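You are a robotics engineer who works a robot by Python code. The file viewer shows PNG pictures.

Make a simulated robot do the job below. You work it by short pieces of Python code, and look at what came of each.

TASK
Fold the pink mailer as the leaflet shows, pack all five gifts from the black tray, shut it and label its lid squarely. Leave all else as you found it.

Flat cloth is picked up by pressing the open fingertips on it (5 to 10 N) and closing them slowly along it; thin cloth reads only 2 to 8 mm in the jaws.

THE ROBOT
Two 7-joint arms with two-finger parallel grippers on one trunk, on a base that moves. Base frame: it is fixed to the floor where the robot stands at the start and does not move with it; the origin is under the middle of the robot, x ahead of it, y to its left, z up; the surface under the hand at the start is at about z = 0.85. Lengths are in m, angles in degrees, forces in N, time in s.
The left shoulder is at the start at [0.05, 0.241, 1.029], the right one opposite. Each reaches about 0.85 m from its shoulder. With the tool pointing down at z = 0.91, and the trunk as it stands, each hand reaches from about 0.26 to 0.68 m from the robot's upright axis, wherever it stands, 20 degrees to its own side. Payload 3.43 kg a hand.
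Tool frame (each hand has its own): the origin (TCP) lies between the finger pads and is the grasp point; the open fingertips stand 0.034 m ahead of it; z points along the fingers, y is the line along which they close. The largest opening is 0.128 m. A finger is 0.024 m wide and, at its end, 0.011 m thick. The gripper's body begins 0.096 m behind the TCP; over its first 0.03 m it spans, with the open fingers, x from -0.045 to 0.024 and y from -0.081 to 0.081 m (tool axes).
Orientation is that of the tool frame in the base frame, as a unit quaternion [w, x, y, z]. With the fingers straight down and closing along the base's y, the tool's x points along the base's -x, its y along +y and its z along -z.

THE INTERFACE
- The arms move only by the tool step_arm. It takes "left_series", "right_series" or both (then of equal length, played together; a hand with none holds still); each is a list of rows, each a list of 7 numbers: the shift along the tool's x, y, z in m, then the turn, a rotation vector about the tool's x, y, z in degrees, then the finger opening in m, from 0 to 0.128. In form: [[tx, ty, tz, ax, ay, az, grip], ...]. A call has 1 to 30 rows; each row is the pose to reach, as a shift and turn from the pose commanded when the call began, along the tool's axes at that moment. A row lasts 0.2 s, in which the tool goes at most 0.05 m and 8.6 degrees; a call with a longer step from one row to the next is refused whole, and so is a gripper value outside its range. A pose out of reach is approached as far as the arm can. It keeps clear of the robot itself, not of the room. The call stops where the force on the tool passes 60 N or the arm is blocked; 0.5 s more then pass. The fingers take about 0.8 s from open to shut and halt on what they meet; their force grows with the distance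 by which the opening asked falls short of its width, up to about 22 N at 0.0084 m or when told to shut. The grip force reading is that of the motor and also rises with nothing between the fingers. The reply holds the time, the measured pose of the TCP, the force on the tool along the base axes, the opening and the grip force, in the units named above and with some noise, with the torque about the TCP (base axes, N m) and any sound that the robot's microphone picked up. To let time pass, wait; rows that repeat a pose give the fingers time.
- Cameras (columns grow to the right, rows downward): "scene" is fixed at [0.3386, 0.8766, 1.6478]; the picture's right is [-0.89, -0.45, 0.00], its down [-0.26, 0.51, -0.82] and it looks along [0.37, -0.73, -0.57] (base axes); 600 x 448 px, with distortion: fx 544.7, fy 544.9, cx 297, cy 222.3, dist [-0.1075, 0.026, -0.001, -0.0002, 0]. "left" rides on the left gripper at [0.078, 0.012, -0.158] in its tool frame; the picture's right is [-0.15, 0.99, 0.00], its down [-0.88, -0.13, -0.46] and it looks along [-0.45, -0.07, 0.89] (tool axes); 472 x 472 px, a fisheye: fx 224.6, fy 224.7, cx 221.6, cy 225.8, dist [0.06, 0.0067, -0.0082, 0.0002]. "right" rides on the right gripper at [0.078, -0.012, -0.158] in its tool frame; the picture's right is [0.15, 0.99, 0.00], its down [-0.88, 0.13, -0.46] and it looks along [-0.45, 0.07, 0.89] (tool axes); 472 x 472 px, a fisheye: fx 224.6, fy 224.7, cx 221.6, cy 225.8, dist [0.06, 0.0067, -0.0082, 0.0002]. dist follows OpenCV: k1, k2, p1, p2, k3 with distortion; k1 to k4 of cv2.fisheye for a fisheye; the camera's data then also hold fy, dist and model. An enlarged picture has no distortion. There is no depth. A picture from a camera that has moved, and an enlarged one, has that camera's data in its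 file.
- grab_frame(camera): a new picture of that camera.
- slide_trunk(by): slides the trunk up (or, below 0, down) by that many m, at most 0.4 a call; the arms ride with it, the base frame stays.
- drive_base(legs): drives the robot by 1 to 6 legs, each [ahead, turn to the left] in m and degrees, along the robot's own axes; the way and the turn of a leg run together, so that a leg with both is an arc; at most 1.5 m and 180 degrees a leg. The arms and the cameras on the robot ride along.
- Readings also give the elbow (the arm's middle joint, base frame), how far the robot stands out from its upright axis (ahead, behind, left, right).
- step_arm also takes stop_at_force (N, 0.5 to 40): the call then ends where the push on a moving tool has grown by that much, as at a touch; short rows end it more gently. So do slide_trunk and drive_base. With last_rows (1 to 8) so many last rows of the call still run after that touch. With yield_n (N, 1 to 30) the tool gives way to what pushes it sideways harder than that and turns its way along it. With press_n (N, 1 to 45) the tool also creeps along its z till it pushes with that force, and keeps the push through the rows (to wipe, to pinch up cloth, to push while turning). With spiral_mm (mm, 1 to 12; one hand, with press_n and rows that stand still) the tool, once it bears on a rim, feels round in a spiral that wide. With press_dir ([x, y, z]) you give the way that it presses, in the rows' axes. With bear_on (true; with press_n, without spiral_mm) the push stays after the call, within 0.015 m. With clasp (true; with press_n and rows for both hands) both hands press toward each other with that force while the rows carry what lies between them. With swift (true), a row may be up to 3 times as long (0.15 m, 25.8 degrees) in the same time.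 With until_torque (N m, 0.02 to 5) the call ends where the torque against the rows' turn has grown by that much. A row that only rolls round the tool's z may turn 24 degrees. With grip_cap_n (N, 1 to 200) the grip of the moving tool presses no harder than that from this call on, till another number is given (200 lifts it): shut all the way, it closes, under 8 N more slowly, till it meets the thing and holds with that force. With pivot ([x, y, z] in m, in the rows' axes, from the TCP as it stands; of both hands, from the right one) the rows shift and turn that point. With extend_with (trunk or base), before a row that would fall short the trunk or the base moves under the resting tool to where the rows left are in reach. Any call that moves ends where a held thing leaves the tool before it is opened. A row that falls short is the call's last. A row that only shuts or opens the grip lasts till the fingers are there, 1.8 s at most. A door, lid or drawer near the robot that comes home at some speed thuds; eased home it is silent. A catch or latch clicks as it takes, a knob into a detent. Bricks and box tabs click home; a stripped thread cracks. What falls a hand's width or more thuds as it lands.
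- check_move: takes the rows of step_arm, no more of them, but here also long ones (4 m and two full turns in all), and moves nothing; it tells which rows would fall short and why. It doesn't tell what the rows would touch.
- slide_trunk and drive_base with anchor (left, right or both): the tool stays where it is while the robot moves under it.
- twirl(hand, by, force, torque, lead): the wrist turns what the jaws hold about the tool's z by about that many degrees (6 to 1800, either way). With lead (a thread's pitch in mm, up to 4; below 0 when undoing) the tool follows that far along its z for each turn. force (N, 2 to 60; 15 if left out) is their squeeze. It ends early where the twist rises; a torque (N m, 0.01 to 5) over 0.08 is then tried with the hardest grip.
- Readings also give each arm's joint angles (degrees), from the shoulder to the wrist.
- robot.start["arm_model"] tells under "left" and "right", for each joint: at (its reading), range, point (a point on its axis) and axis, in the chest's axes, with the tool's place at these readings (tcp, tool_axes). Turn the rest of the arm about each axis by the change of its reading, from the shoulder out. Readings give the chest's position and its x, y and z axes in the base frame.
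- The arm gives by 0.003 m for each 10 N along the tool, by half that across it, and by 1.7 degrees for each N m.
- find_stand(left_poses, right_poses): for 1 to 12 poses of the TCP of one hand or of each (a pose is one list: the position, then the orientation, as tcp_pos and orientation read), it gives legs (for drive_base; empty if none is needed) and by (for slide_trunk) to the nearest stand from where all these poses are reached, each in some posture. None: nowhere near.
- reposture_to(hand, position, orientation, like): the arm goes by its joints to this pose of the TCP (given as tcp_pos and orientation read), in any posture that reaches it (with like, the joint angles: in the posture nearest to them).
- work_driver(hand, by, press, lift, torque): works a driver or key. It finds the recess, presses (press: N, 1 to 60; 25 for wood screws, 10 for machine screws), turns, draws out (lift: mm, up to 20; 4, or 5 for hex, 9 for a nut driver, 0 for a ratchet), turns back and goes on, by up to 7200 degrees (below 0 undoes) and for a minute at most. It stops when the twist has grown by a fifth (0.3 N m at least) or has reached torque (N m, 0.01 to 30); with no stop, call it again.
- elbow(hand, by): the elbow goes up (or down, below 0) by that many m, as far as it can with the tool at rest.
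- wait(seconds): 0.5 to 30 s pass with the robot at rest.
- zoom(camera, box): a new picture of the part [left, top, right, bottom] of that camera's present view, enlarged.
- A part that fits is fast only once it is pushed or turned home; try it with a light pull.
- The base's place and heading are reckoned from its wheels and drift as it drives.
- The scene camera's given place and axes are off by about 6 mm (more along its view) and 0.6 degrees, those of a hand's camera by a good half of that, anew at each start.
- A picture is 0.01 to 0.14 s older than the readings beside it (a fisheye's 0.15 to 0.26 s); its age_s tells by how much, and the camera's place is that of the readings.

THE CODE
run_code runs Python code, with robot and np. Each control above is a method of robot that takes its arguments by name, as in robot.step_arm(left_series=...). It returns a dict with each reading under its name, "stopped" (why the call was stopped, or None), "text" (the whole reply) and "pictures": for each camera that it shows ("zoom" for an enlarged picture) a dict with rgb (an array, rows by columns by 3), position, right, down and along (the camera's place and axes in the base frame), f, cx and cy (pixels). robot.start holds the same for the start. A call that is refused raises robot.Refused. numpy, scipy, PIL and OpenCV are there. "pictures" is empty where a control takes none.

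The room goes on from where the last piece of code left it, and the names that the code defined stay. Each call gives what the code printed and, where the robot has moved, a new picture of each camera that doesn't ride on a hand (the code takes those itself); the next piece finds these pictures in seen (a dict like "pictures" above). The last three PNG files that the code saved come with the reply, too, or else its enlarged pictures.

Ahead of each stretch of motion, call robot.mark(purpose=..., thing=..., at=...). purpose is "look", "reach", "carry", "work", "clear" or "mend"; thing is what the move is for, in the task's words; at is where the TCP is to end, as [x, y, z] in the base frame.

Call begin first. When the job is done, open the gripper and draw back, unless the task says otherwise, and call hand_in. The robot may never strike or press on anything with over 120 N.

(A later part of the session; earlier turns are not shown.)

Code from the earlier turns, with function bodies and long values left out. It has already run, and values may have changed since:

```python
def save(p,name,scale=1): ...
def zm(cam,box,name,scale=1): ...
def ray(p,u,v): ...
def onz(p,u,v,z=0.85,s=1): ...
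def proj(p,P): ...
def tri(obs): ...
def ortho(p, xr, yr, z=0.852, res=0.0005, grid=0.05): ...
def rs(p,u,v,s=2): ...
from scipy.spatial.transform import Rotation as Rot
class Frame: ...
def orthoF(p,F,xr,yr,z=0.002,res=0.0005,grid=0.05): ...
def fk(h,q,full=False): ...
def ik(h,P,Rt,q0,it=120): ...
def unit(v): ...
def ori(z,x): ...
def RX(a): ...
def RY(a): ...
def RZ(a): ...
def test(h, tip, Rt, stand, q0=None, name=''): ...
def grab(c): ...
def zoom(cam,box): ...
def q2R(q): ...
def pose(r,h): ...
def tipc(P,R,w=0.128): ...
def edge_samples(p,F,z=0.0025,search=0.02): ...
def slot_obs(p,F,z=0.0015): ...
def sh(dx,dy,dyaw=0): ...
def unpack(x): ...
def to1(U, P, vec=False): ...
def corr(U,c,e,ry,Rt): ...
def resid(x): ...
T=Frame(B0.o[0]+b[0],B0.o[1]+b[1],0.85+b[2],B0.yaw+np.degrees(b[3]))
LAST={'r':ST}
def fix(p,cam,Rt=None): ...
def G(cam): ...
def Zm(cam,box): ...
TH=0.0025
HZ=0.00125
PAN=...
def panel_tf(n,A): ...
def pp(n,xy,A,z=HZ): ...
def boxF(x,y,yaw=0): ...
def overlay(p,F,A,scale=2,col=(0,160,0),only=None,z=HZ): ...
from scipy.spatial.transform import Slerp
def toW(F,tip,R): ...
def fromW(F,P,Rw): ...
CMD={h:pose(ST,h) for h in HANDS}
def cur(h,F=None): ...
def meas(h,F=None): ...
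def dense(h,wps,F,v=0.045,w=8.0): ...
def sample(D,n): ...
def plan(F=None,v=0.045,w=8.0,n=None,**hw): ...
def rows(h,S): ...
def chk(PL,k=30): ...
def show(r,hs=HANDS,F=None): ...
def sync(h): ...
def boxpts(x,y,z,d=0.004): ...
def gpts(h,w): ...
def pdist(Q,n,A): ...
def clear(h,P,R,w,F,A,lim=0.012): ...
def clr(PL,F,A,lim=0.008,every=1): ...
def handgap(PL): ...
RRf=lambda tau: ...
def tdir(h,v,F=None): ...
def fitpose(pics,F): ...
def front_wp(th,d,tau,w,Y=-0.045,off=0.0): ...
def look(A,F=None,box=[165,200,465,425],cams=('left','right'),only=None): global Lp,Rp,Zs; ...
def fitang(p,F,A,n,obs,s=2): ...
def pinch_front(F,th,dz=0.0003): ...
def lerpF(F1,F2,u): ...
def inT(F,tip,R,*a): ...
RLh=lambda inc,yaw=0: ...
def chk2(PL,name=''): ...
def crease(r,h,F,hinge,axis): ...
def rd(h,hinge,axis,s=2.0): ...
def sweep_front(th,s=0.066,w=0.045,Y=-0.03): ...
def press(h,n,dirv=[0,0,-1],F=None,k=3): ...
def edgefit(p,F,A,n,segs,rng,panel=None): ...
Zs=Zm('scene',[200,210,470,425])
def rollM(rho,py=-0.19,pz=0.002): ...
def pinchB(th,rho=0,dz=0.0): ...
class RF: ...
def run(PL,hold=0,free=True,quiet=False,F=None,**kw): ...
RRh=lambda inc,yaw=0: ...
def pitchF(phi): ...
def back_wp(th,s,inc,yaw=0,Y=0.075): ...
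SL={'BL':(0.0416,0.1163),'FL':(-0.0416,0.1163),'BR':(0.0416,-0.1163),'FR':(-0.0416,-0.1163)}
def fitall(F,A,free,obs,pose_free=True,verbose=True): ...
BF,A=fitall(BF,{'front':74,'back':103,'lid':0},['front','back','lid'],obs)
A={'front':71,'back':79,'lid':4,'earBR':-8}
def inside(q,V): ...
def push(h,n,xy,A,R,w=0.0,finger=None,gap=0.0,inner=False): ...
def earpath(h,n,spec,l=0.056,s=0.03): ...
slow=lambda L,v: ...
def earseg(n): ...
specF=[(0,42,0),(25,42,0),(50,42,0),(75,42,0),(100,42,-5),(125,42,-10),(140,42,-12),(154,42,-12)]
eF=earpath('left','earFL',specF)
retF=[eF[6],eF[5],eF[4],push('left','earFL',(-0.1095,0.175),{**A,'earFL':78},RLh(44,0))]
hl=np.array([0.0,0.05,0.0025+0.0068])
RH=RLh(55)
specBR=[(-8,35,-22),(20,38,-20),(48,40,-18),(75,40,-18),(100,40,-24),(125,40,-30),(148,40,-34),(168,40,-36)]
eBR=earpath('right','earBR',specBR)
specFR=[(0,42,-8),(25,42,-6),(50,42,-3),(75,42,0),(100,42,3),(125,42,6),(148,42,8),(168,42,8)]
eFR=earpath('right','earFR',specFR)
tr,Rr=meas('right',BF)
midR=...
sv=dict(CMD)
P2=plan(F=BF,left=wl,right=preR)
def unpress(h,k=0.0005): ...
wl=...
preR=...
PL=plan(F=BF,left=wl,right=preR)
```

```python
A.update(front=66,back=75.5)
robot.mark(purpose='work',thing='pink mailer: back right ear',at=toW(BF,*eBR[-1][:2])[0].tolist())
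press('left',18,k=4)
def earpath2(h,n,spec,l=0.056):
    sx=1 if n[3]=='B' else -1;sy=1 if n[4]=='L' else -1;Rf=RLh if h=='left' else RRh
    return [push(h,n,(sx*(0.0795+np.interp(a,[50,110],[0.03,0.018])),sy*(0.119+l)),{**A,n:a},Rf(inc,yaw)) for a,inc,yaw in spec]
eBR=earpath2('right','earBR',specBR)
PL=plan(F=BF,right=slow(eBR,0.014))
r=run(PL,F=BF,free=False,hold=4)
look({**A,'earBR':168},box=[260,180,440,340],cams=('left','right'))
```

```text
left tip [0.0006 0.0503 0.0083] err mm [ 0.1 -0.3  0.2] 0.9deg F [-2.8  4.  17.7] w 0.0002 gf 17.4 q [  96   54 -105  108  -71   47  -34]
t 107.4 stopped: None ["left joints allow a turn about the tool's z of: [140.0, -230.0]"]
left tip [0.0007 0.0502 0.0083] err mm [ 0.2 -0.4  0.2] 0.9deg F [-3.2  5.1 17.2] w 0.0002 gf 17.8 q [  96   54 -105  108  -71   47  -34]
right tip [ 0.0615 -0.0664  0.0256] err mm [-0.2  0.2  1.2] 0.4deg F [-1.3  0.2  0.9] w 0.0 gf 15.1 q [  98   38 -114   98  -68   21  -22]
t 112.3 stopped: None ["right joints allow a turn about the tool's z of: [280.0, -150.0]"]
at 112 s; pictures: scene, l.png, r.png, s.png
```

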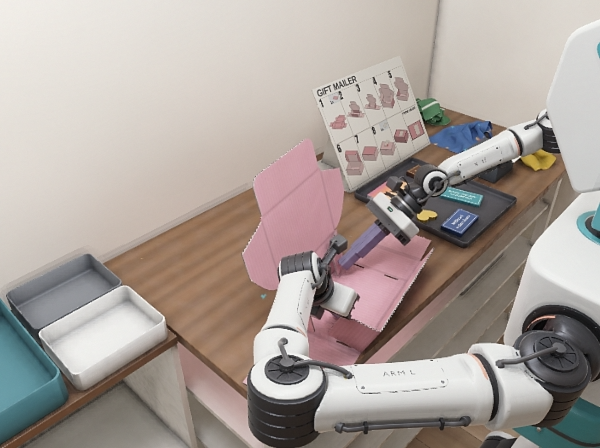

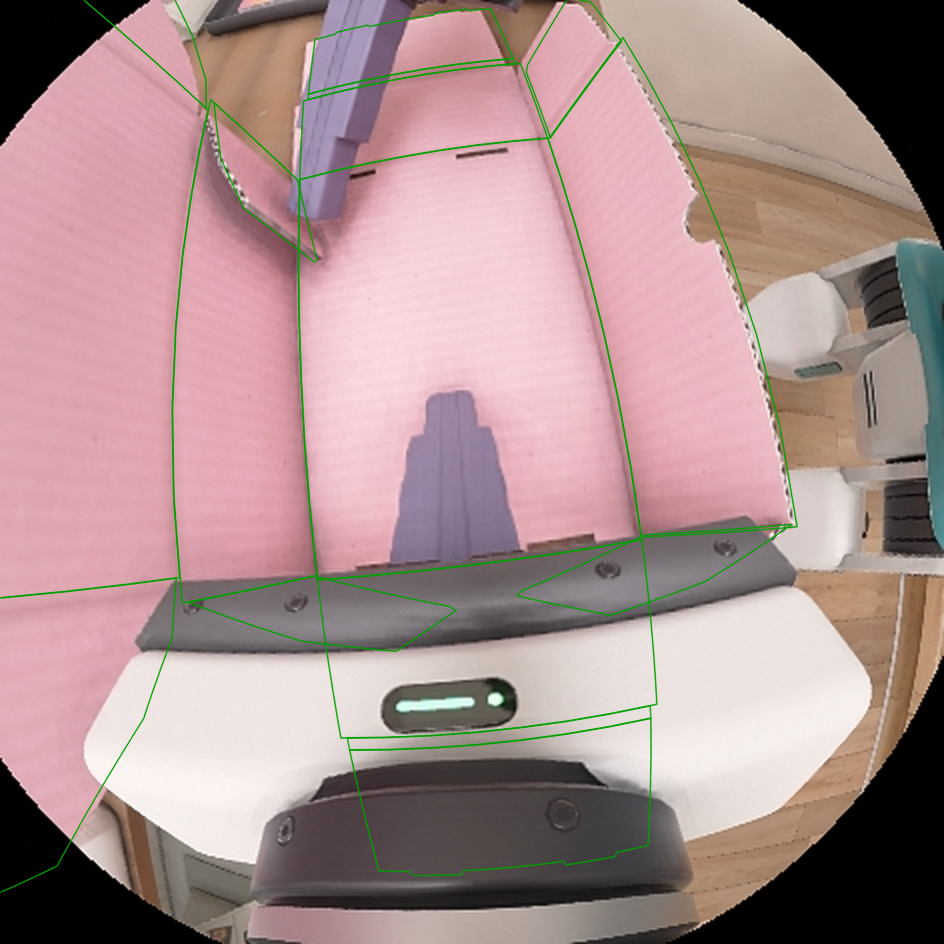

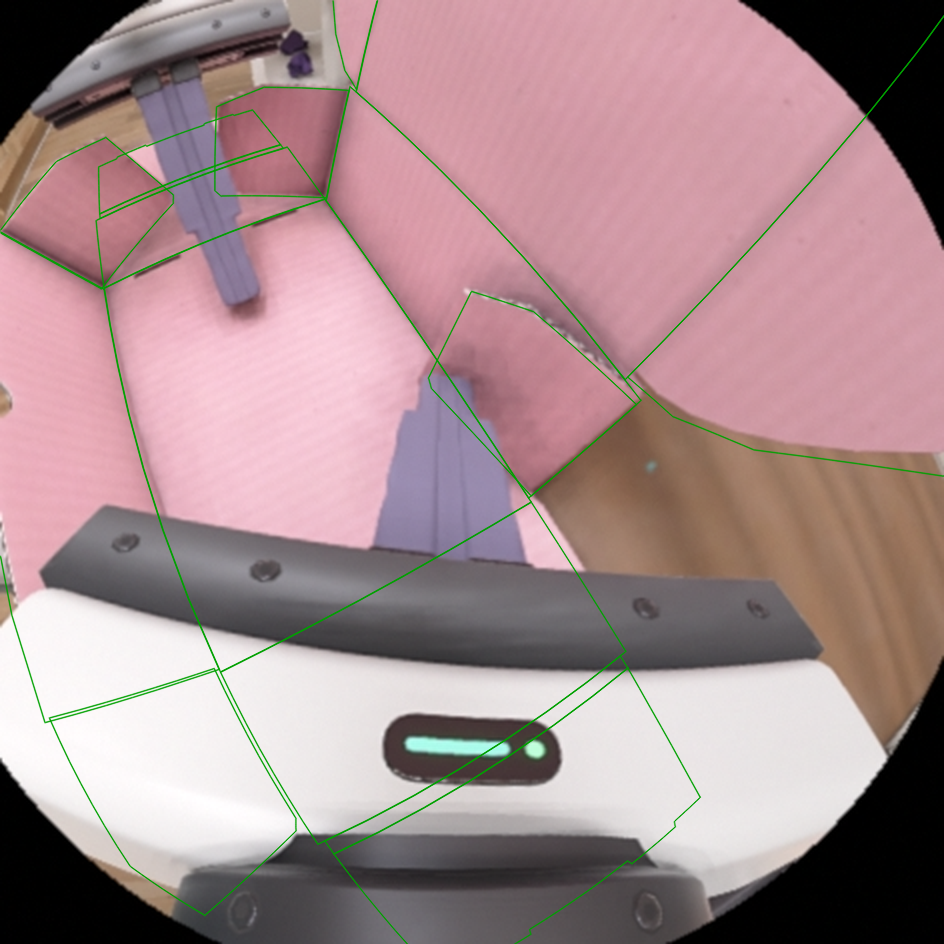

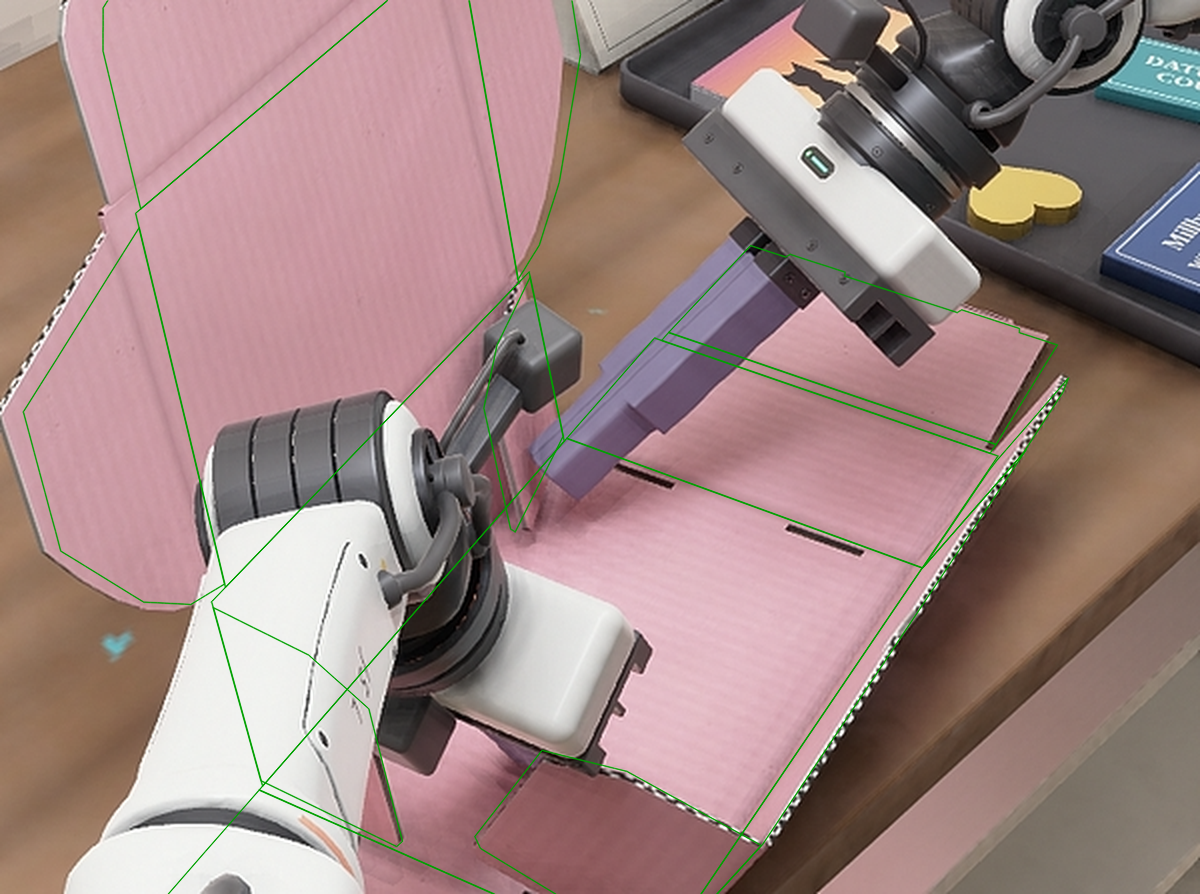

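```python
A.update(back=74,lid=1)
t,R=cur('right',BF)
eFR=earpath2('right','earFR',specFR)
midR=[(t+[0.006,0.002,-0.001],R,0.0,0.002)]+slow([eBR[6],eBR[5],eBR[4],eBR[3]],0.025)+slow([(np.array([-0.02,-0.19,0.05]),RRh(42,-12),0.0),(np.array([-0.085,-0.224,0.045]),RRh(42,-8),0.0),(eFR[0][0]+[-0.014,-0.012,0],eFR[0][1],0.0)],0.035)
PL=plan(F=BF,right=midR)
robot.mark(purpose='reach',thing='pink mailer: front right ear',at=PL['right'][-1][0].tolist())
r=run(PL,F=BF)
Lp=G('left');Rp=G('right')
A['earBR']=edgefit(Rp,BF,A,'earBR',earseg('earBR'),np.arange(50,130,1.));edgefit(Lp,BF,A,'earBR',earseg('earBR'),np.arange(50,130,1.))
edgefit(Rp,BF,A,'earFL',earseg('earFL'),np.arange(50,130,1.));edgefit(Rp,BF,A,'earBL',earseg('earBL'),np.arange(50,130,1.))
look(A,box=[260,180,440,340],cams=('left','right'))
```

```text
left tip [0.0007 0.0502 0.0083] err mm [ 0.2 -0.4  0.2] 0.8deg F [-3.1  4.5 17.8] w 0.0002 gf 17.8 q [  96   54 -106  108  -71   47  -34]
right tip [-0.1297 -0.1875  0.0184] err mm [-0.1 -0.2  0.1] 0.1deg F [ 0.4 -0.2 -0.9] w 0.0 gf 15.0 q [ 83  71 -95 109 -50  57 -73]
t 115.6 stopped: None ["right joints allow a turn about the tool's z of: [260.0, -100.0]"]
earBR best 91.0 score 19.5 median 4.4
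earBR best 90.0 score 17.4 median 5.9
earFL best 70.0 score 20.5 median 11.4
earBL best 50.0 score 14.9 median 8.3
at 116 s; pictures: scene, l.png, r.png, s.png
```

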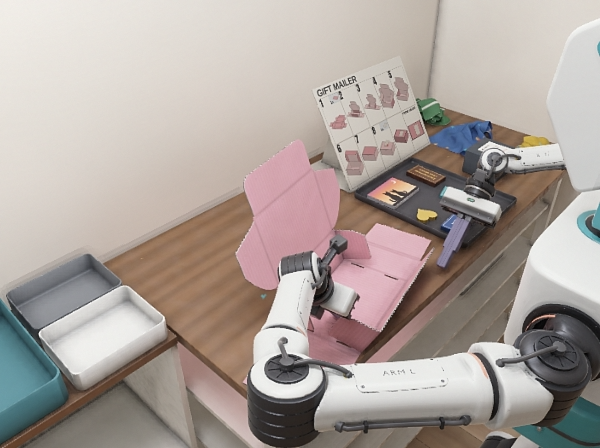

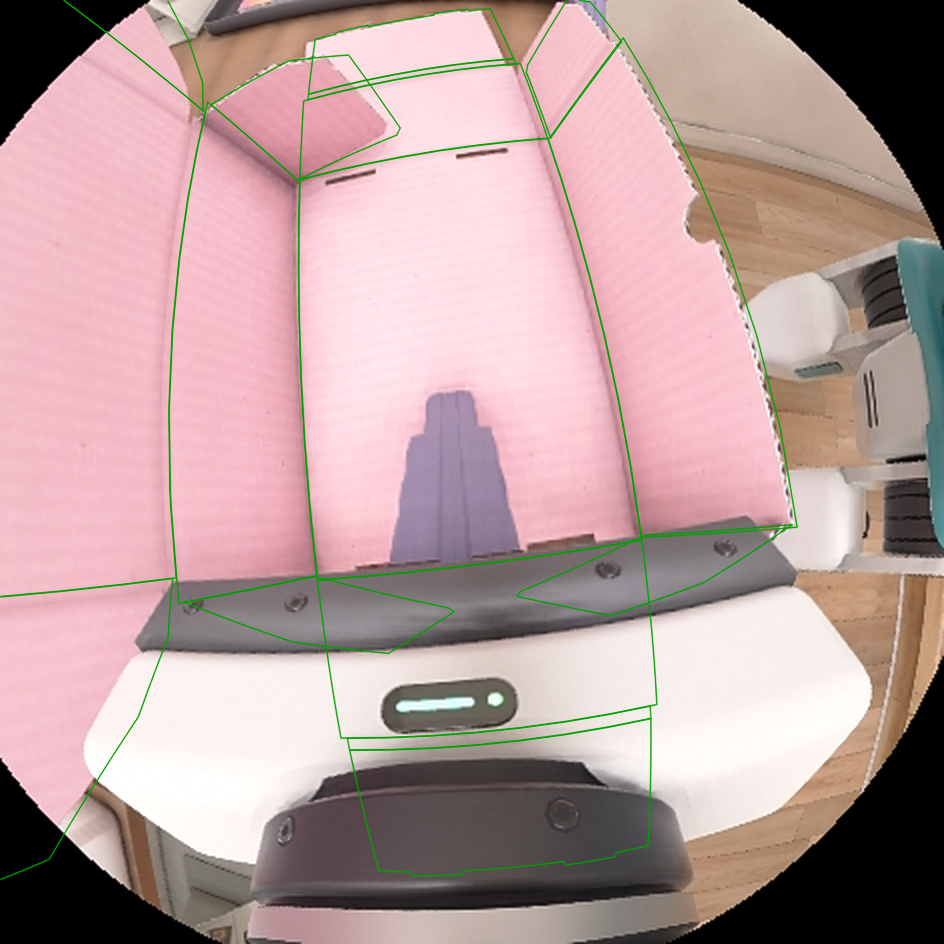

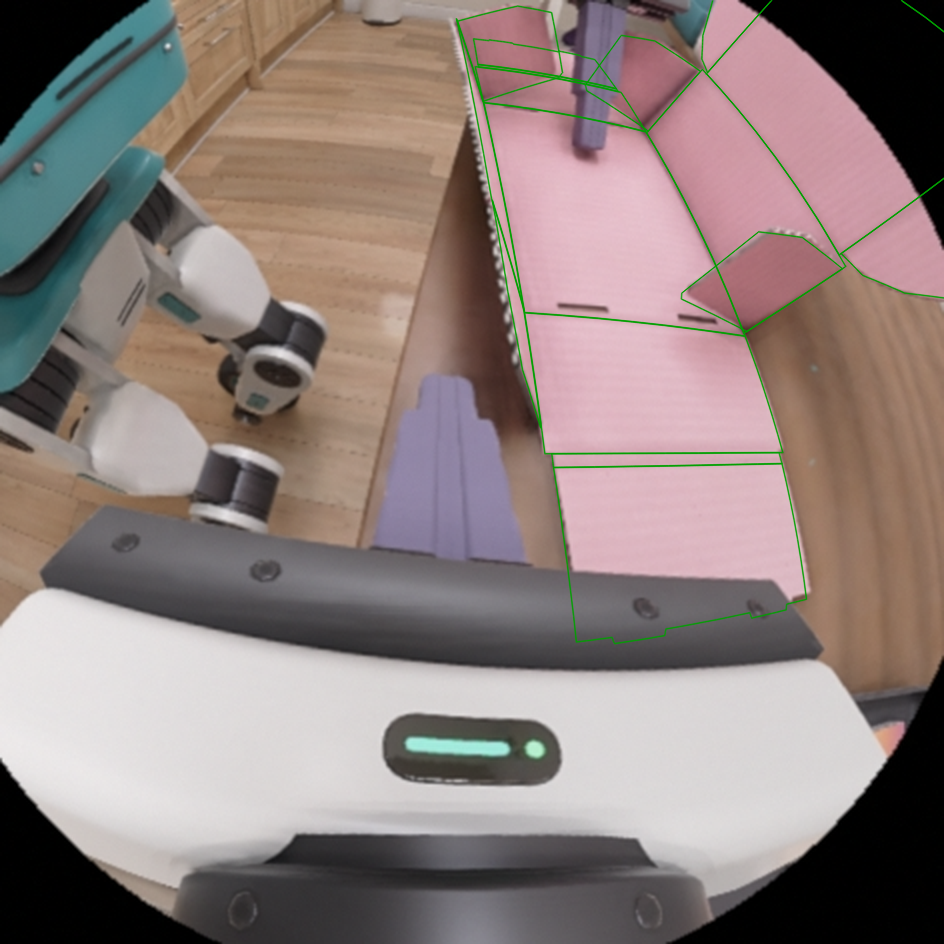

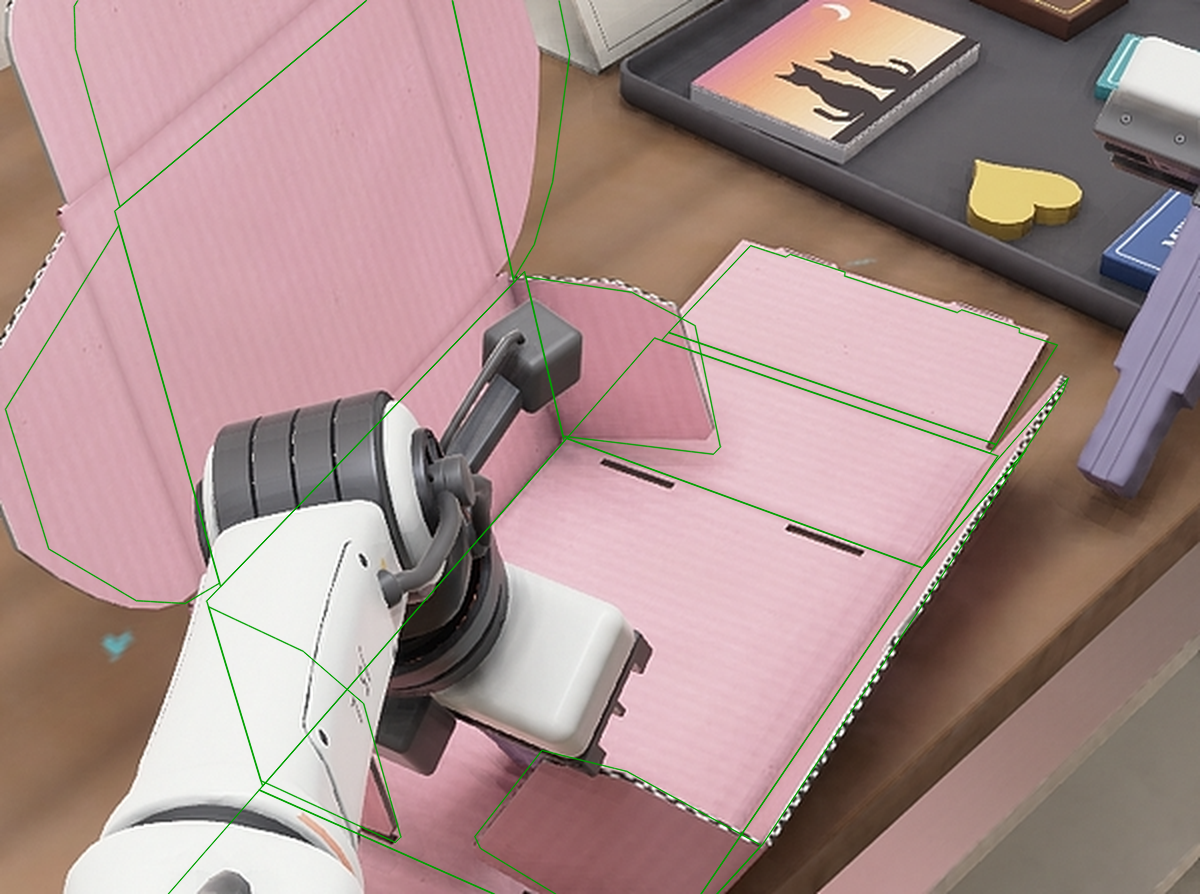

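```python
A.update(back=70,lid=0,earBR=89,front=66)
specFR=[(0,42,-8),(25,42,-6),(50,42,-3),(75,42,0),(100,42,3),(125,42,6),(148,42,8),(172,42,8)]
eFR=earpath2('right','earFR',specFR)
PL=plan(F=BF,right=slow(eFR,0.014))
robot.mark(purpose='work',thing='pink mailer: front right ear',at=PL['right'][-1][0].tolist())
r=run(PL,F=BF,free=False,hold=4)
look({**A,'earFR':170},box=[280,210,440,370],cams=('left','right'))
```

```text
left tip [0.0002 0.0505 0.0079] err mm [-0.3 -0.2 -0.2] 0.9deg F [-2.9  3.8 17.4] w 0.0002 gf 17.0 q [  96   54 -105  108  -71   47  -34]
right tip [-0.0687 -0.0685  0.0258] err mm [-0.1 -3.2 -0.1] 0.4deg F [ 1.9 -2.6  2. ] w 0.0 gf 14.8 q [ 86  42 -96  92 -47  62 -75]
t 119.5 stopped: None ["right joints allow a turn about the tool's z of: [280.0, -100.0]"]
at 120 s; pictures: scene, l.png, r.png, s.png
```

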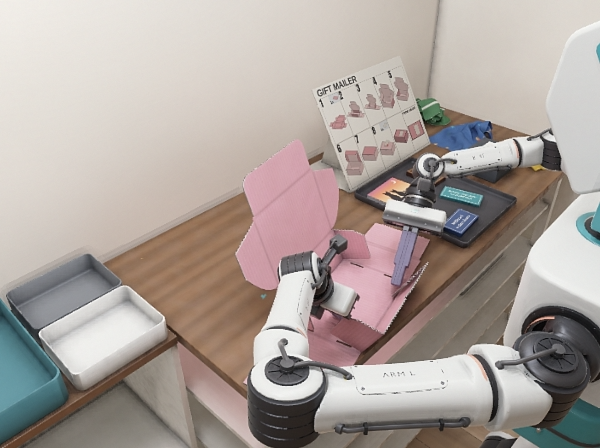

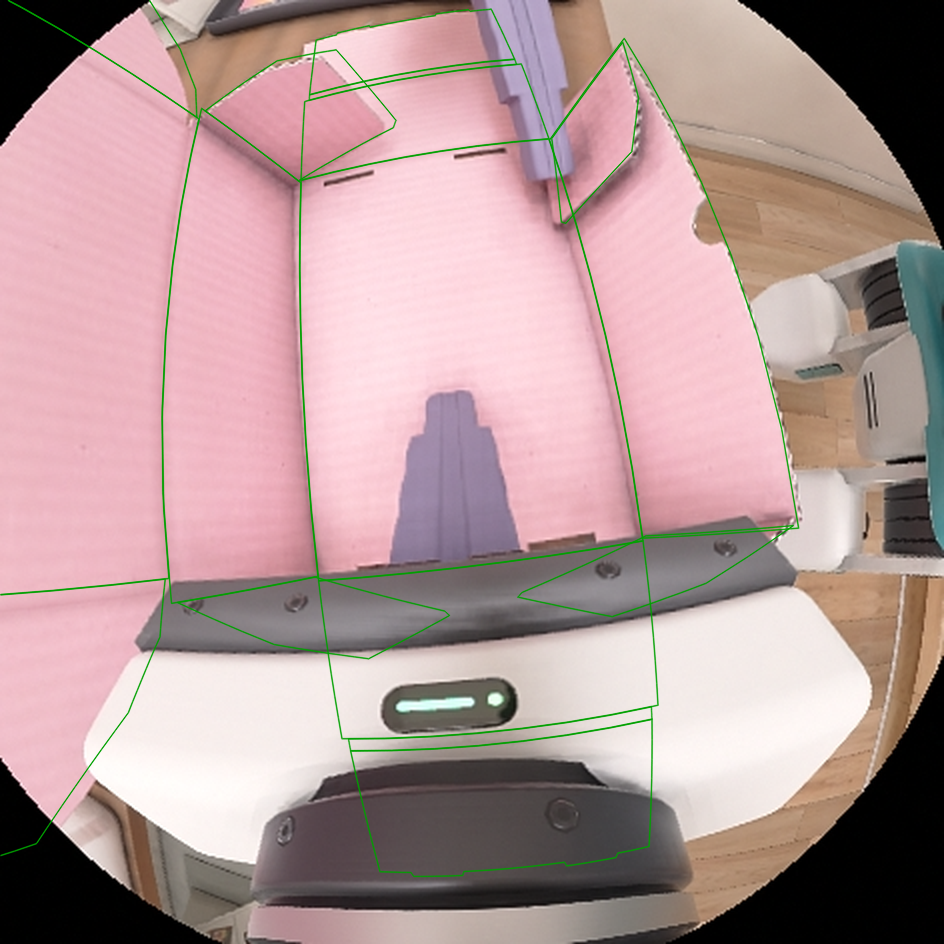

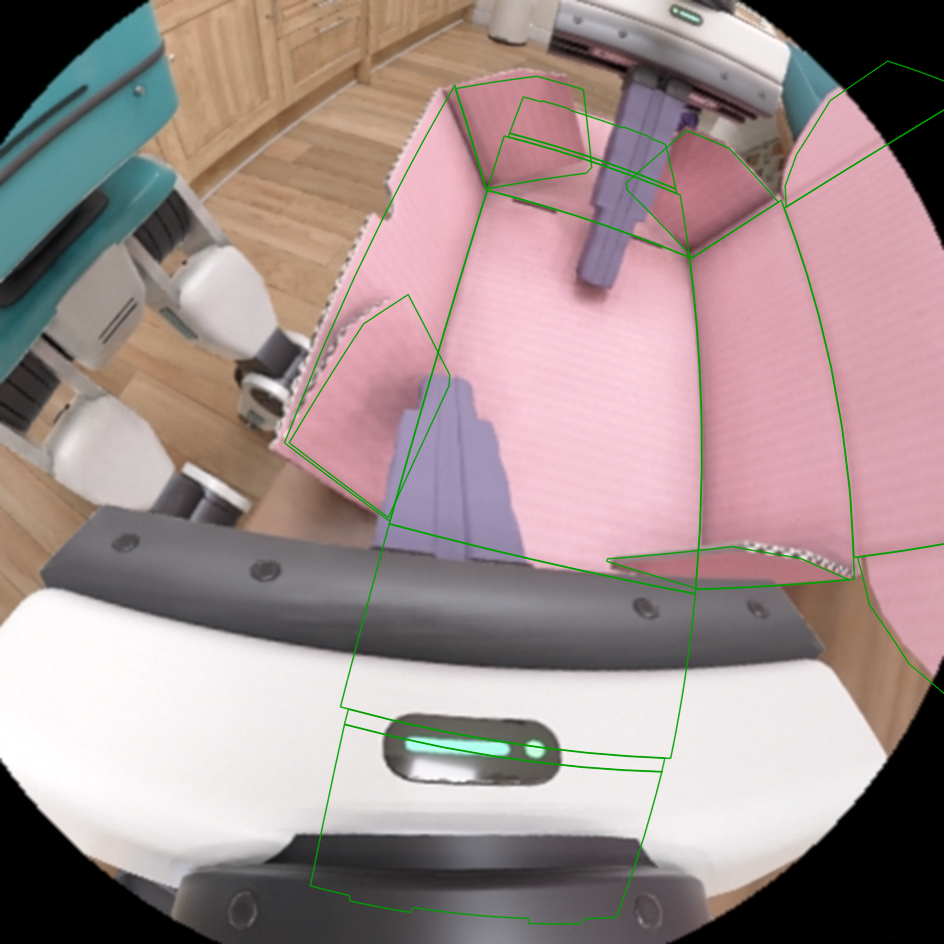

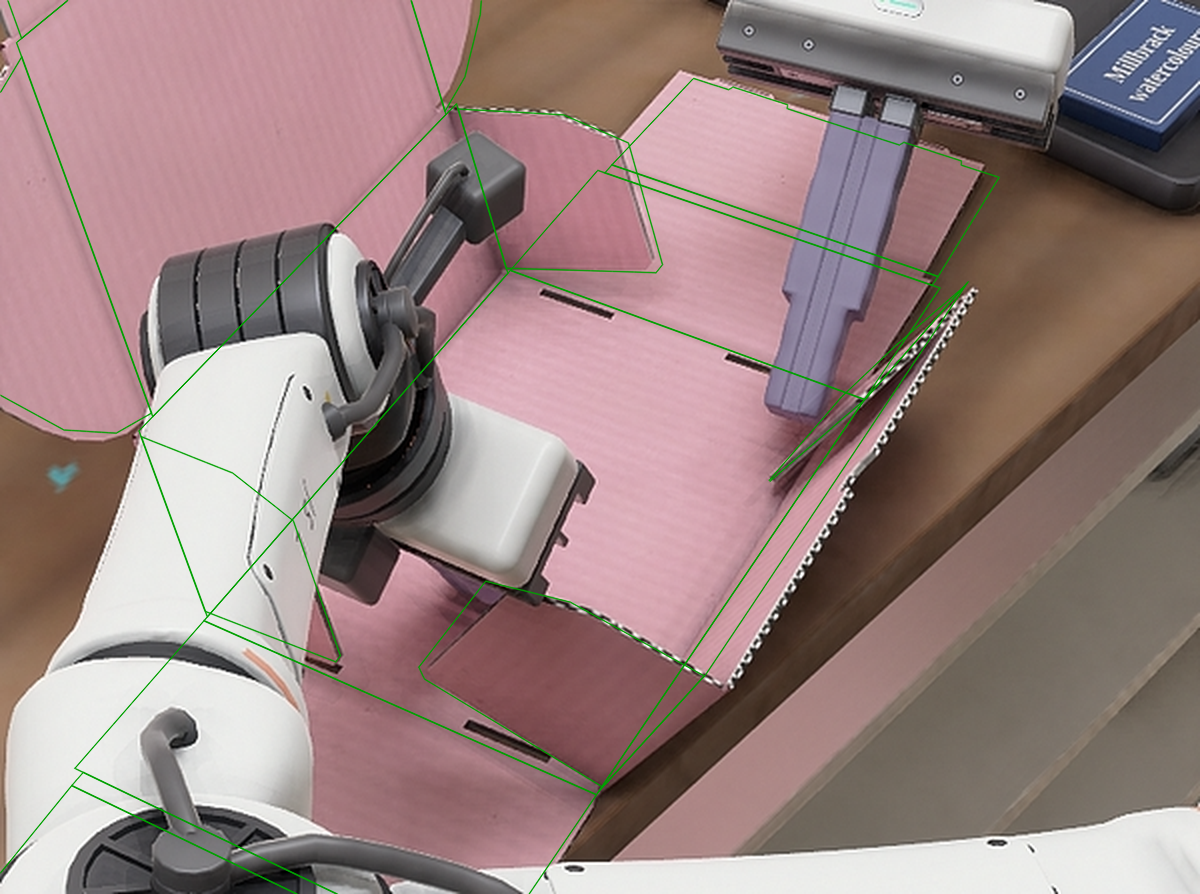

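```python
obs=[(Zs,'base',SL['BR'],(577,303),TH),(Zs,'base',SL['FL'],(507,740),TH),(Lp,'base',SL['BR'],(349,178),TH),(Lp,'base',SL['FR'],(480,153),TH),(Zs,'innerR',(0.0735,-0.293),(680,71),TH),(Zs,'innerR',(-0.0735,-0.293),(983,165),TH),
(Zs,'front',(-0.161,0.12),(730,686)),(Zs,'front',(-0.161,-0.12),(975,290)),(Zs,'back',(0.1615,0.113),(137,423)),(Zs,'back',(0.1615,-0.113),(441,104))]
BF,A=fitall(BF,A,['front','back'],obs)
def sideA(n,th,gam,split=0.5): return {'side'+n:th,'spine'+n:(gam-th)*split,'inner'+n:(gam-th)*(1-split)}
def pinch_side(n,th,gam,kap,cam=-1,rho=0,xb=0.0,yb=0.253,back=0.0):
    s=1 if n=='L' else -1;Ax=sideA(n,th,gam);Rp_,t=panel_tf('inner'+n,Ax);k=np.radians(kap)
    z=np.array([np.sin(k),-s*np.cos(k),0]);R=Rp_@ori(z,[cam,0,0]);tip=pp('inner'+n,[xb,s*yb],Ax)[0]-back*R[:,2]
    if rho: Rm,tt=rollM(rho*s,-0.1213*s,0.0);tip=Rm@tip+tt;R=Rm@R
    return tip,R
keyL=[(0,0,14),(15,20,7),(35,45,0),(40,80,0),(40,110,0),(40,140,0),(65,140,0),(92,140,0)]
for cam in(-1,1):
    for kap in(10,25,40):
        W=[(*pinch_side('L',a,b,kap,cam,c),0.0) for a,b,c in keyL]
        pre_=[(np.array([0.0,0.13,0.14]),RLh(55),0.0),(*pinch_side('L',0,0,kap,cam,14,back=0.07),0.04)]
        chk2(plan(F=BF,left=pre_+W),'cam %d kap %d'%(cam,kap))
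```

```text
pose [-0.0873  0.0037  0.    ] 13.0 {'front': np.float64(60.0), 'back': np.float64(69.0)} res [-1 -2 -1 -3  1 -6  3 -5 -3  1  1  3 -1  1  1 -1  5  0 -6  5]
cam -1 kap 10 35 ['left hand would fall short: row 15, 16, 17, 18, 19, 20, 21, 22 (row 15: joint 1, 3 at its end (1 is at the shoulder); short by 0.043 m and 0.0 degrees; another posture of the arm reaches the last pose']
cam -1 kap 25 34 ['every row is in reach']
cam -1 kap 40 34 ['left hand would fall short: row 19, 20, 21, 22, 23, 24, 25, 26, 27 (row 19: joint 4 at its end (1 is at the shoulder); short by 0.006 m and 4.0 degrees; another posture of the arm reaches the last pose']
cam 1 kap 10 36 ['every row is in reach']
cam 1 kap 25 36 ['every row is in reach']
cam 1 kap 40 37 ['left hand would fall short: row 20, 21, 22, 23, 24, 25, 26, 27, 28, 29, 30 (row 20: joint 4 at its end (1 is at the shoulder); short by 0.016 m and 12.0 degrees; another posture of the arm reaches the last pose']
at 120 s; pictures: scene
```

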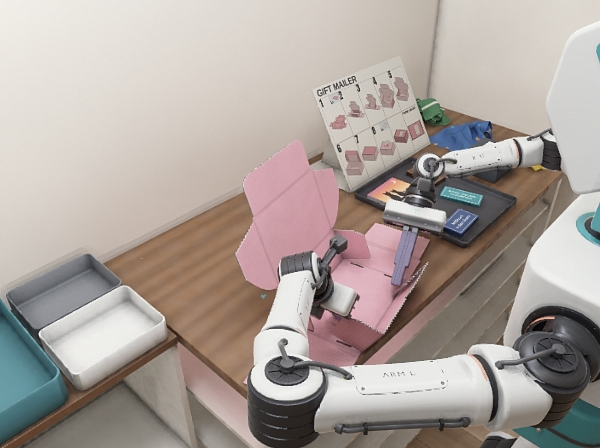

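```python
def joints(h,W,F=None,q=None):
    r=LAST['r'];c=np.array(r['chest position']);Rc=np.array(r['chest axes']).T;q=np.array(r[h+'_joint angles']) if q is None else q
    for w_ in W:
        P,R=toW(F or BF,w_[0],w_[1]);q,e,a,pts=ik(h,Rc.T@(P-c),Rc.T@R,q)
        print('  q',np.round(q).astype(int),'err %.3f %.1f'%(e,a),'elbow',np.round(T.l(Rc@pts[3]+c),2),'wrist',np.round(T.l(Rc@pts[5]+c),2))
    return q
print(np.array(LAST['r']['chest axes']).T@[1,0,0])
KAP=22
W=[(*pinch_side('L',a,b,KAP,-1,c),0.0) for a,b,c in keyL]
pre_=[(np.array([0.0,0.13,0.14]),RLh(55),0.0),(*pinch_side('L',0,0,KAP,-1,14,back=0.07),0.04)]
joints('left',pre_+W);chk2(plan(F=BF,left=pre_+W))
def pinchR(th,rho=0,back=0.0,s=0.045,yb=-0.05,inc=40,dz=0.0):
    R=RY(-(90-th))@RRh(inc);tip=pp('front',[-0.0795-s,yb],{'front':th})[0]-back*R[:,2];Rm,t=rollM(rho,-0.1213,0.0);return Rm@tip+t+[0,0,dz],Rm@R
A.update(front=63,earFR=90,earBR=88,earBL=76,earFL=78)
joints('right',[pinchR(63,back=0.08),pinchR(63),pinchR(63,14)])
print(clear('right',*toW(BF,*pinchR(63)),0.025,BF,A),clear('right',*toW(BF,*pinchR(63,back=0.08)),0.035,BF,A))
handgap({'left':[(*toW(BF,*w_[:2]),0.0) for w_ in W],'right':[(*toW(BF,*pinchR(63)),0.0)]*len(W)})
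for (a,b,c),w_ in zip(keyL[2:],W[2:]): print(a,b,[x for x in clear('left',*toW(BF,*w_[:2]),0.0025,BF,{**A,**sideA('L',a,b)},0.02) if 'innerL' not in x])
def panelgap(n1,n2,Ax):
    V=np.array(PAN[n1][3]);E=np.vstack([np.linspace(V[i],V[(i+1)%len(V)],15) for i in range(len(V))]);return round(1000*(pdist(pp(n1,E,Ax),n2,Ax)-HZ))
for a,b,c in keyL[3:]: Ax={**A,**sideA('L',a,b)};print(a,b,[panelgap(e,'innerL',Ax) for e in('earFL','earBL','flapL')],[panelgap(e,'sideL',Ax) for e in('flapL',)])
```

```text
[ 0.9606 -0.2778  0.0016]
  q [ 95  66 -79 108 -64  75 -34] err 0.000 0.0 elbow [-0.38  0.47  0.28] wrist [-0.15  0.28  0.36]
  q [ 141  129 -132  111  -46   68 -167] err 0.000 0.0 elbow [-0.62  0.44  0.12] wrist [-0.33  0.51  0.17]
  q [ 147  124 -146  115  -50   54 -166] err 0.000 0.0 elbow [-0.59  0.46  0.12] wrist [-0.29  0.45  0.15]
  q [ 114  107 -123  120  -44   41 -168] err 0.000 0.0 elbow [-0.58  0.49  0.23] wrist [-0.29  0.43  0.2 ]
  q [  79   99  -82  128  -70   41 -138] err 0.000 0.0 elbow [-0.55  0.5   0.28] wrist [-0.28  0.37  0.26]
  q [ 102   68  -85  130  -96   84 -102] err 0.000 0.0 elbow [-0.39  0.47  0.3 ] wrist [-0.24  0.21  0.35]
  q [ 122   33 -113  119  -90   95  -92] err 0.000 0.0 elbow [-0.29  0.35  0.41] wrist [-0.21  0.07  0.34]
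  q [ 121    2 -127  100  -81  103  -95] err 0.000 0.0 elbow [-0.25  0.18  0.42] wrist [-0.18 -0.06  0.25]
  q [ 123   -3 -126   94  -78  105  -98] err 0.000 0.0 elbow [-0.25  0.16  0.42] wrist [-0.17 -0.09  0.27]
  q [ 121   -9 -124   84  -76  107 -101] err 0.000 0.0 elbow [-0.26  0.13  0.42] wrist [-0.16 -0.12  0.28]
 34 ['every row is in reach']
  q [ 69  71 -72 125 -62  47 -77] err 0.000 0.0 elbow [-0.41 -0.58  0.23] wrist [-0.21 -0.35  0.24]
  q [ 61  57 -71 123 -81  43 -64] err 0.000 0.0 elbow [-0.36 -0.54  0.18] wrist [-0.2  -0.29  0.2 ]
  q [ 44  60 -57 118 -61  41 -86] err 0.000 0.0 elbow [-0.4  -0.55  0.15] wrist [-0.19 -0.33  0.16]
['f+-front 11', 'f+-earFR 5', 'f--front 11'] ['f+-earFR 8']
hand gap mm [293 288 271 246 166  49  43  41]
35 45 []
40 80 []
40 110 []
40 140 ['f--earFL 19', 'f--earBL 19']
65 140 []
92 140 []
40 80 [52, 49, 56] [63]
40 110 [37, 36, 44] [63]
40 140 [8, 10, 38] [63]
65 140 [5, 7, 36] [38]
92 140 [10, 11, 33] [28]
at 120 s; pictures: scene
```

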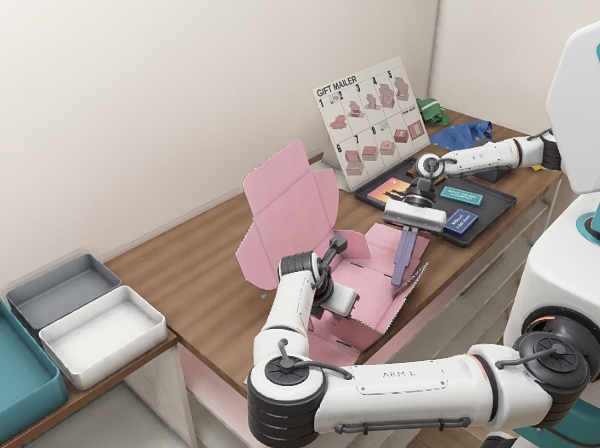

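```python
KAP=20
keyL=[(0,0,14),(15,20,7),(35,45,0),(40,80,0),(40,110,0),(42,138,0),(65,136,0),(92,134,0)]
W=[(*pinch_side('L',a,b,KAP,1,c),0.0) for a,b,c in keyL]
pre_=[(np.array([0.0,0.13,0.14]),RLh(55),0.0),(*pinch_side('L',0,0,KAP,1,14,back=0.07),0.04)]
joints('left',pre_+W);chk2(plan(F=BF,left=pre_+W))
handgap({'left':[(*toW(BF,*w_[:2]),0.0) for w_ in W],'right':[(*toW(BF,*pinchR(63)),0.0)]*len(W)})
for (a,b,c),w_ in zip(keyL,W): print(a,b,[x for x in clear('left',*toW(BF,*w_[:2]),0.0025,BF,{**A,**sideA('L',a,b)},0.025) if 'innerL' not in x])
print(T.l(BF.w(W[0][0]+0.19*-W[0][1][:,2]+0.11*W[0][1][:,0])))
```

```text
q [ 95  66 -79 108 -64  75 -34] err 0.000 0.0 elbow [-0.38  0.47  0.28] wrist [-0.15  0.28  0.36]
  q [ 51 109 -82 108   9  55 -34] err 0.000 0.0 elbow [-0.58  0.49  0.32] wrist [-0.32  0.51  0.17]
  q [ 40 102 -70 113  11  43 -36] err 0.000 0.0 elbow [-0.54  0.5   0.31] wrist [-0.29  0.46  0.15]
  q [ 34 105 -58 118  -7  34 -19] err 0.000 0.0 elbow [-0.55  0.5   0.33] wrist [-0.28  0.44  0.2 ]
  q [ 16 110 -29 126 -44  29  22] err 0.000 0.0 elbow [-0.53  0.49  0.36] wrist [-0.27  0.38  0.26]
  q [-27 125  34 128 -80  57  75] err 0.000 0.0 elbow [-0.42  0.44  0.43] wrist [-0.23  0.22  0.35]
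  q [-57 147  66 117 -87  94  87] err 0.000 0.0 elbow [-0.29  0.34  0.41] wrist [-0.2   0.07  0.34]
  q [-66 147  73 119 -95 115  80] err 0.087 9.8 elbow [-0.27  0.34  0.37] wrist [-0.21  0.06  0.31]
  q [-66 147  77 118 -94 115  79] err 0.095 11.5 elbow [-0.27  0.34  0.37] wrist [-0.21  0.05  0.34]
  q [-66 147  81 117 -93 115  79] err 0.119 13.2 elbow [-0.27  0.34  0.38] wrist [-0.21  0.05  0.36]
 36 ['every row is in reach']
hand gap mm [293 288 271 246 168  60  67  56]
0 0 []
15 20 []
35 45 []
40 80 []
40 110 []
42 138 ['f+-earFL 21', 'f+-earBL 20']
65 136 []
92 134 []
[-0.1514  0.4521  0.1441]
at 120 s; pictures: scene
```

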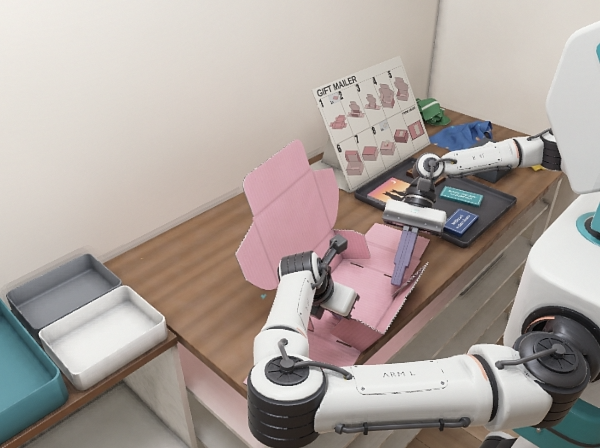

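```python
for yaw,kap,x in[(4,12,-0.092),(3,8,-0.097),(6,10,-0.092)]:
    F2=boxF(x,0.0,yaw);print(yaw,kap)
    W=[inT(F2,*pinch_side('L',a,b,kap,1,c),0.0) for a,b,c in keyL]
    pre_=[inT(BF,np.array([0.0,0.13,0.14]),RLh(55),0.0),inT(F2,*pinch_side('L',0,0,kap,1,14,back=0.07),0.04)]
    joints('left',pre_+W,T);chk2(plan(left=pre_+W))
    chk2(plan(right=[inT(BF,*pinchR(63,back=0.08),0.03),inT(BF,*pinchR(63),0.0),inT(F2,*pinchR(63,14),0.0)]))
```

```text
4 12
  q [ 95  66 -79 108 -64  75 -34] err 0.000 0.0 elbow [-0.38  0.47  0.28] wrist [-0.15  0.28  0.36]
  q [ 55  87 -71  80 -10  78 -16] err 0.000 0.0 elbow [-0.49  0.5   0.25] wrist [-0.2   0.56  0.17]
  q [ 48  83 -63  88 -13  66 -14] err 0.000 0.0 elbow [-0.47  0.5   0.24] wrist [-0.18  0.49  0.16]
  q [ 50  85 -58  95 -30  62  -1] err 0.000 0.0 elbow [-0.48  0.5   0.25] wrist [-0.18  0.47  0.2 ]
  q [ 59  82 -56 105 -57  65  23] err 0.000 0.0 elbow [-0.46  0.5   0.25] wrist [-0.18  0.41  0.27]
  q [103  62 -87 113 -84  85  57] err 0.000 0.0 elbow [-0.36  0.46  0.3 ] wrist [-0.16  0.24  0.36]
  q [ 120   33 -111  108  -85   95   71] err 0.000 0.0 elbow [-0.28  0.35  0.4 ] wrist [-0.15  0.08  0.35]
  q [ 120    4 -126   94  -81  103   74] err 0.000 0.0 elbow [-0.25  0.2   0.41] wrist [-0.15 -0.05  0.27]
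  q [ 122    1 -124   90  -77  103   72] err 0.000 0.0 elbow [-0.25  0.18  0.42] wrist [-0.14 -0.07  0.3 ]
  q [ 122   -3 -122   84  -75  104   71] err 0.000 0.0 elbow [-0.25  0.16  0.42] wrist [-0.14 -0.1   0.31]
 35 ['every row is in reach']
 8 ['every row is in reach']
3 8
  q [ 95  66 -79 108 -64  75 -34] err 0.000 0.0 elbow [-0.38  0.47  0.28] wrist [-0.15  0.28  0.36]
  q [ 59  81 -71  72 -14  86 -14] err 0.000 0.0 elbow [-0.46  0.5   0.24] wrist [-0.17  0.56  0.17]
  q [ 51  79 -65  82 -16  73 -12] err 0.000 0.0 elbow [-0.45  0.49  0.23] wrist [-0.16  0.5   0.16]
  q [ 55  81 -61  89 -32  70   0] err 0.000 0.0 elbow [-0.46  0.49  0.24] wrist [-0.16  0.48  0.21]
  q [ 65  79 -60  99 -55  71  21] err 0.000 0.0 elbow [-0.44  0.49  0.24] wrist [-0.16  0.41  0.27]
  q [104  60 -90 109 -79  87  53] err 0.000 0.0 elbow [-0.35  0.45  0.31] wrist [-0.15  0.24  0.36]
  q [ 120   32 -112  104  -82   96   67] err 0.000 0.0 elbow [-0.28  0.34  0.4 ] wrist [-0.14  0.08  0.35]
  q [ 119    4 -126   91  -78  104   71] err 0.000 0.0 elbow [-0.24  0.19  0.41] wrist [-0.13 -0.05  0.27]
  q [ 122    1 -124   87  -75  105   70] err 0.000 0.0 elbow [-0.25  0.18  0.42] wrist [-0.13 -0.07  0.3 ]
  q [ 121   -4 -122   81  -72  106   69] err 0.000 0.0 elbow [-0.25  0.15  0.42] wrist [-0.13 -0.1   0.31]
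 34 ['every row is in reach']
 8 ['every row is in reach']
6 10
  q [ 95  66 -79 108 -64  75 -34] err 0.000 0.0 elbow [-0.38  0.47  0.28] wrist [-0.15  0.28  0.36]
  q [ 54  89 -71  81  -9  78 -17] err 0.000 0.0 elbow [-0.49  0.5   0.26] wrist [-0.21  0.56  0.17]
  q [ 47  85 -63  90 -12  66 -15] err 0.000 0.0 elbow [-0.48  0.5   0.24] wrist [-0.19  0.49  0.16]
  q [ 48  86 -57  96 -29  62  -1] err 0.000 0.0 elbow [-0.48  0.5   0.25] wrist [-0.19  0.47  0.2 ]
  q [ 57  83 -54 106 -57  65  25] err 0.000 0.0 elbow [-0.47  0.5   0.25] wrist [-0.18  0.41  0.27]
  q [104  62 -88 113 -82  86  59] err 0.000 0.0 elbow [-0.36  0.46  0.31] wrist [-0.16  0.24  0.36]
  q [ 120   33 -112  106  -82   95   72] err 0.000 0.0 elbow [-0.28  0.34  0.4 ] wrist [-0.15  0.08  0.35]
  q [ 119    3 -126   91  -78  104   74] err 0.000 0.0 elbow [-0.24  0.19  0.41] wrist [-0.13 -0.05  0.27]
  q [ 122    1 -124   87  -74  105   72] err 0.000 0.0 elbow [-0.25  0.18  0.42] wrist [-0.13 -0.07  0.3 ]
  q [ 121   -4 -122   80  -72  106   71] err 0.000 0.0 elbow [-0.25  0.15  0.42] wrist [-0.13 -0.1   0.31]
 35 ['every row is in reach']
 8 ['every row is in reach']
at 120 s; pictures: scene
```

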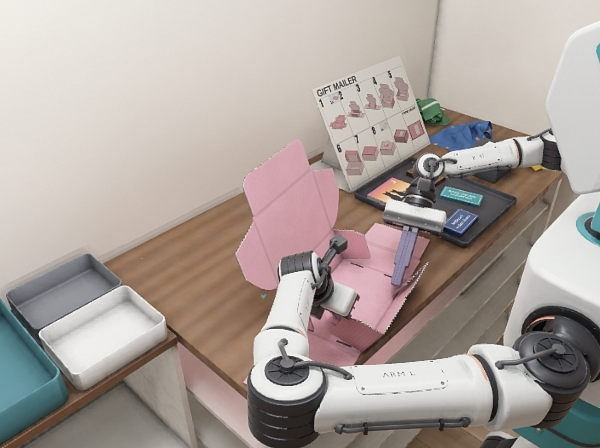

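```python
A.update(front=63)
eFR=earpath2('right','earFR',specFR)
ret=slow([eFR[6],eFR[5],eFR[4],push('right','earFR',(-0.1,-0.175),{**A,'earFR':84},RRh(42,0))],0.022)
a,b=pinchR(64,back=0.08)
wr=ret+[(np.array([-0.06,-0.165,0.085]),Slerp([0,1],Rot.from_matrix([RRh(42),b]))(0.4).as_matrix(),0.01,0.03),(a+[0.018,-0.03,0.022],b,0.035,0.03),(a,b,0.04,0.02)]
PL=plan(F=BF,right=wr);clr({'right':PL['right'][4:]},BF,A,0.006)
robot.mark(purpose='reach',thing='pink mailer: front wall as a handle',at=PL['right'][-1][0].tolist())
r=run(PL,F=BF,hold=1)
Lp=G('left');Rp=G('right')
fs=[('front',(-0.161,0.02),(-0.161,0.11)),('front',(-0.161,-0.02),(-0.161,-0.11))]
A['front']=edgefit(Rp,BF,A,'front',fs,np.arange(50,80,0.5));edgefit(Lp,BF,A,'front',fs,np.arange(50,80,0.5))
edgefit(Lp,BF,A,'earFR',earseg('earFR'),np.arange(50,130,1.))
look(A,box=[280,210,440,370],cams=('left','right'))
```

```text
left tip [-0.001   0.0506  0.0079] err mm [-0.3 -0.2 -0.1] 1.0deg F [-2.7  3.1 18.8] w 0.0002 gf 17.4 q [  96   54 -106  108  -72   47  -33]
right tip [-0.1221 -0.1117  0.0877] err mm [-0.1 -0.2 -0.2] 0.3deg F [-0.1 -0.1  0.2] w 0.0427 gf 0.0 q [ 85  71 -90 124 -57  42 -80]
t 122.4 stopped: None ["right joints allow a turn about the tool's z of: [280.0, -90.0]"]
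front best 57.5 score 51.8 median 3.4
front best 61.0 score 39.0 median 4.6
earFR best 95.0 score 19.2 median 5.6
at 122 s; pictures: scene, l.png, r.png, s.png
```

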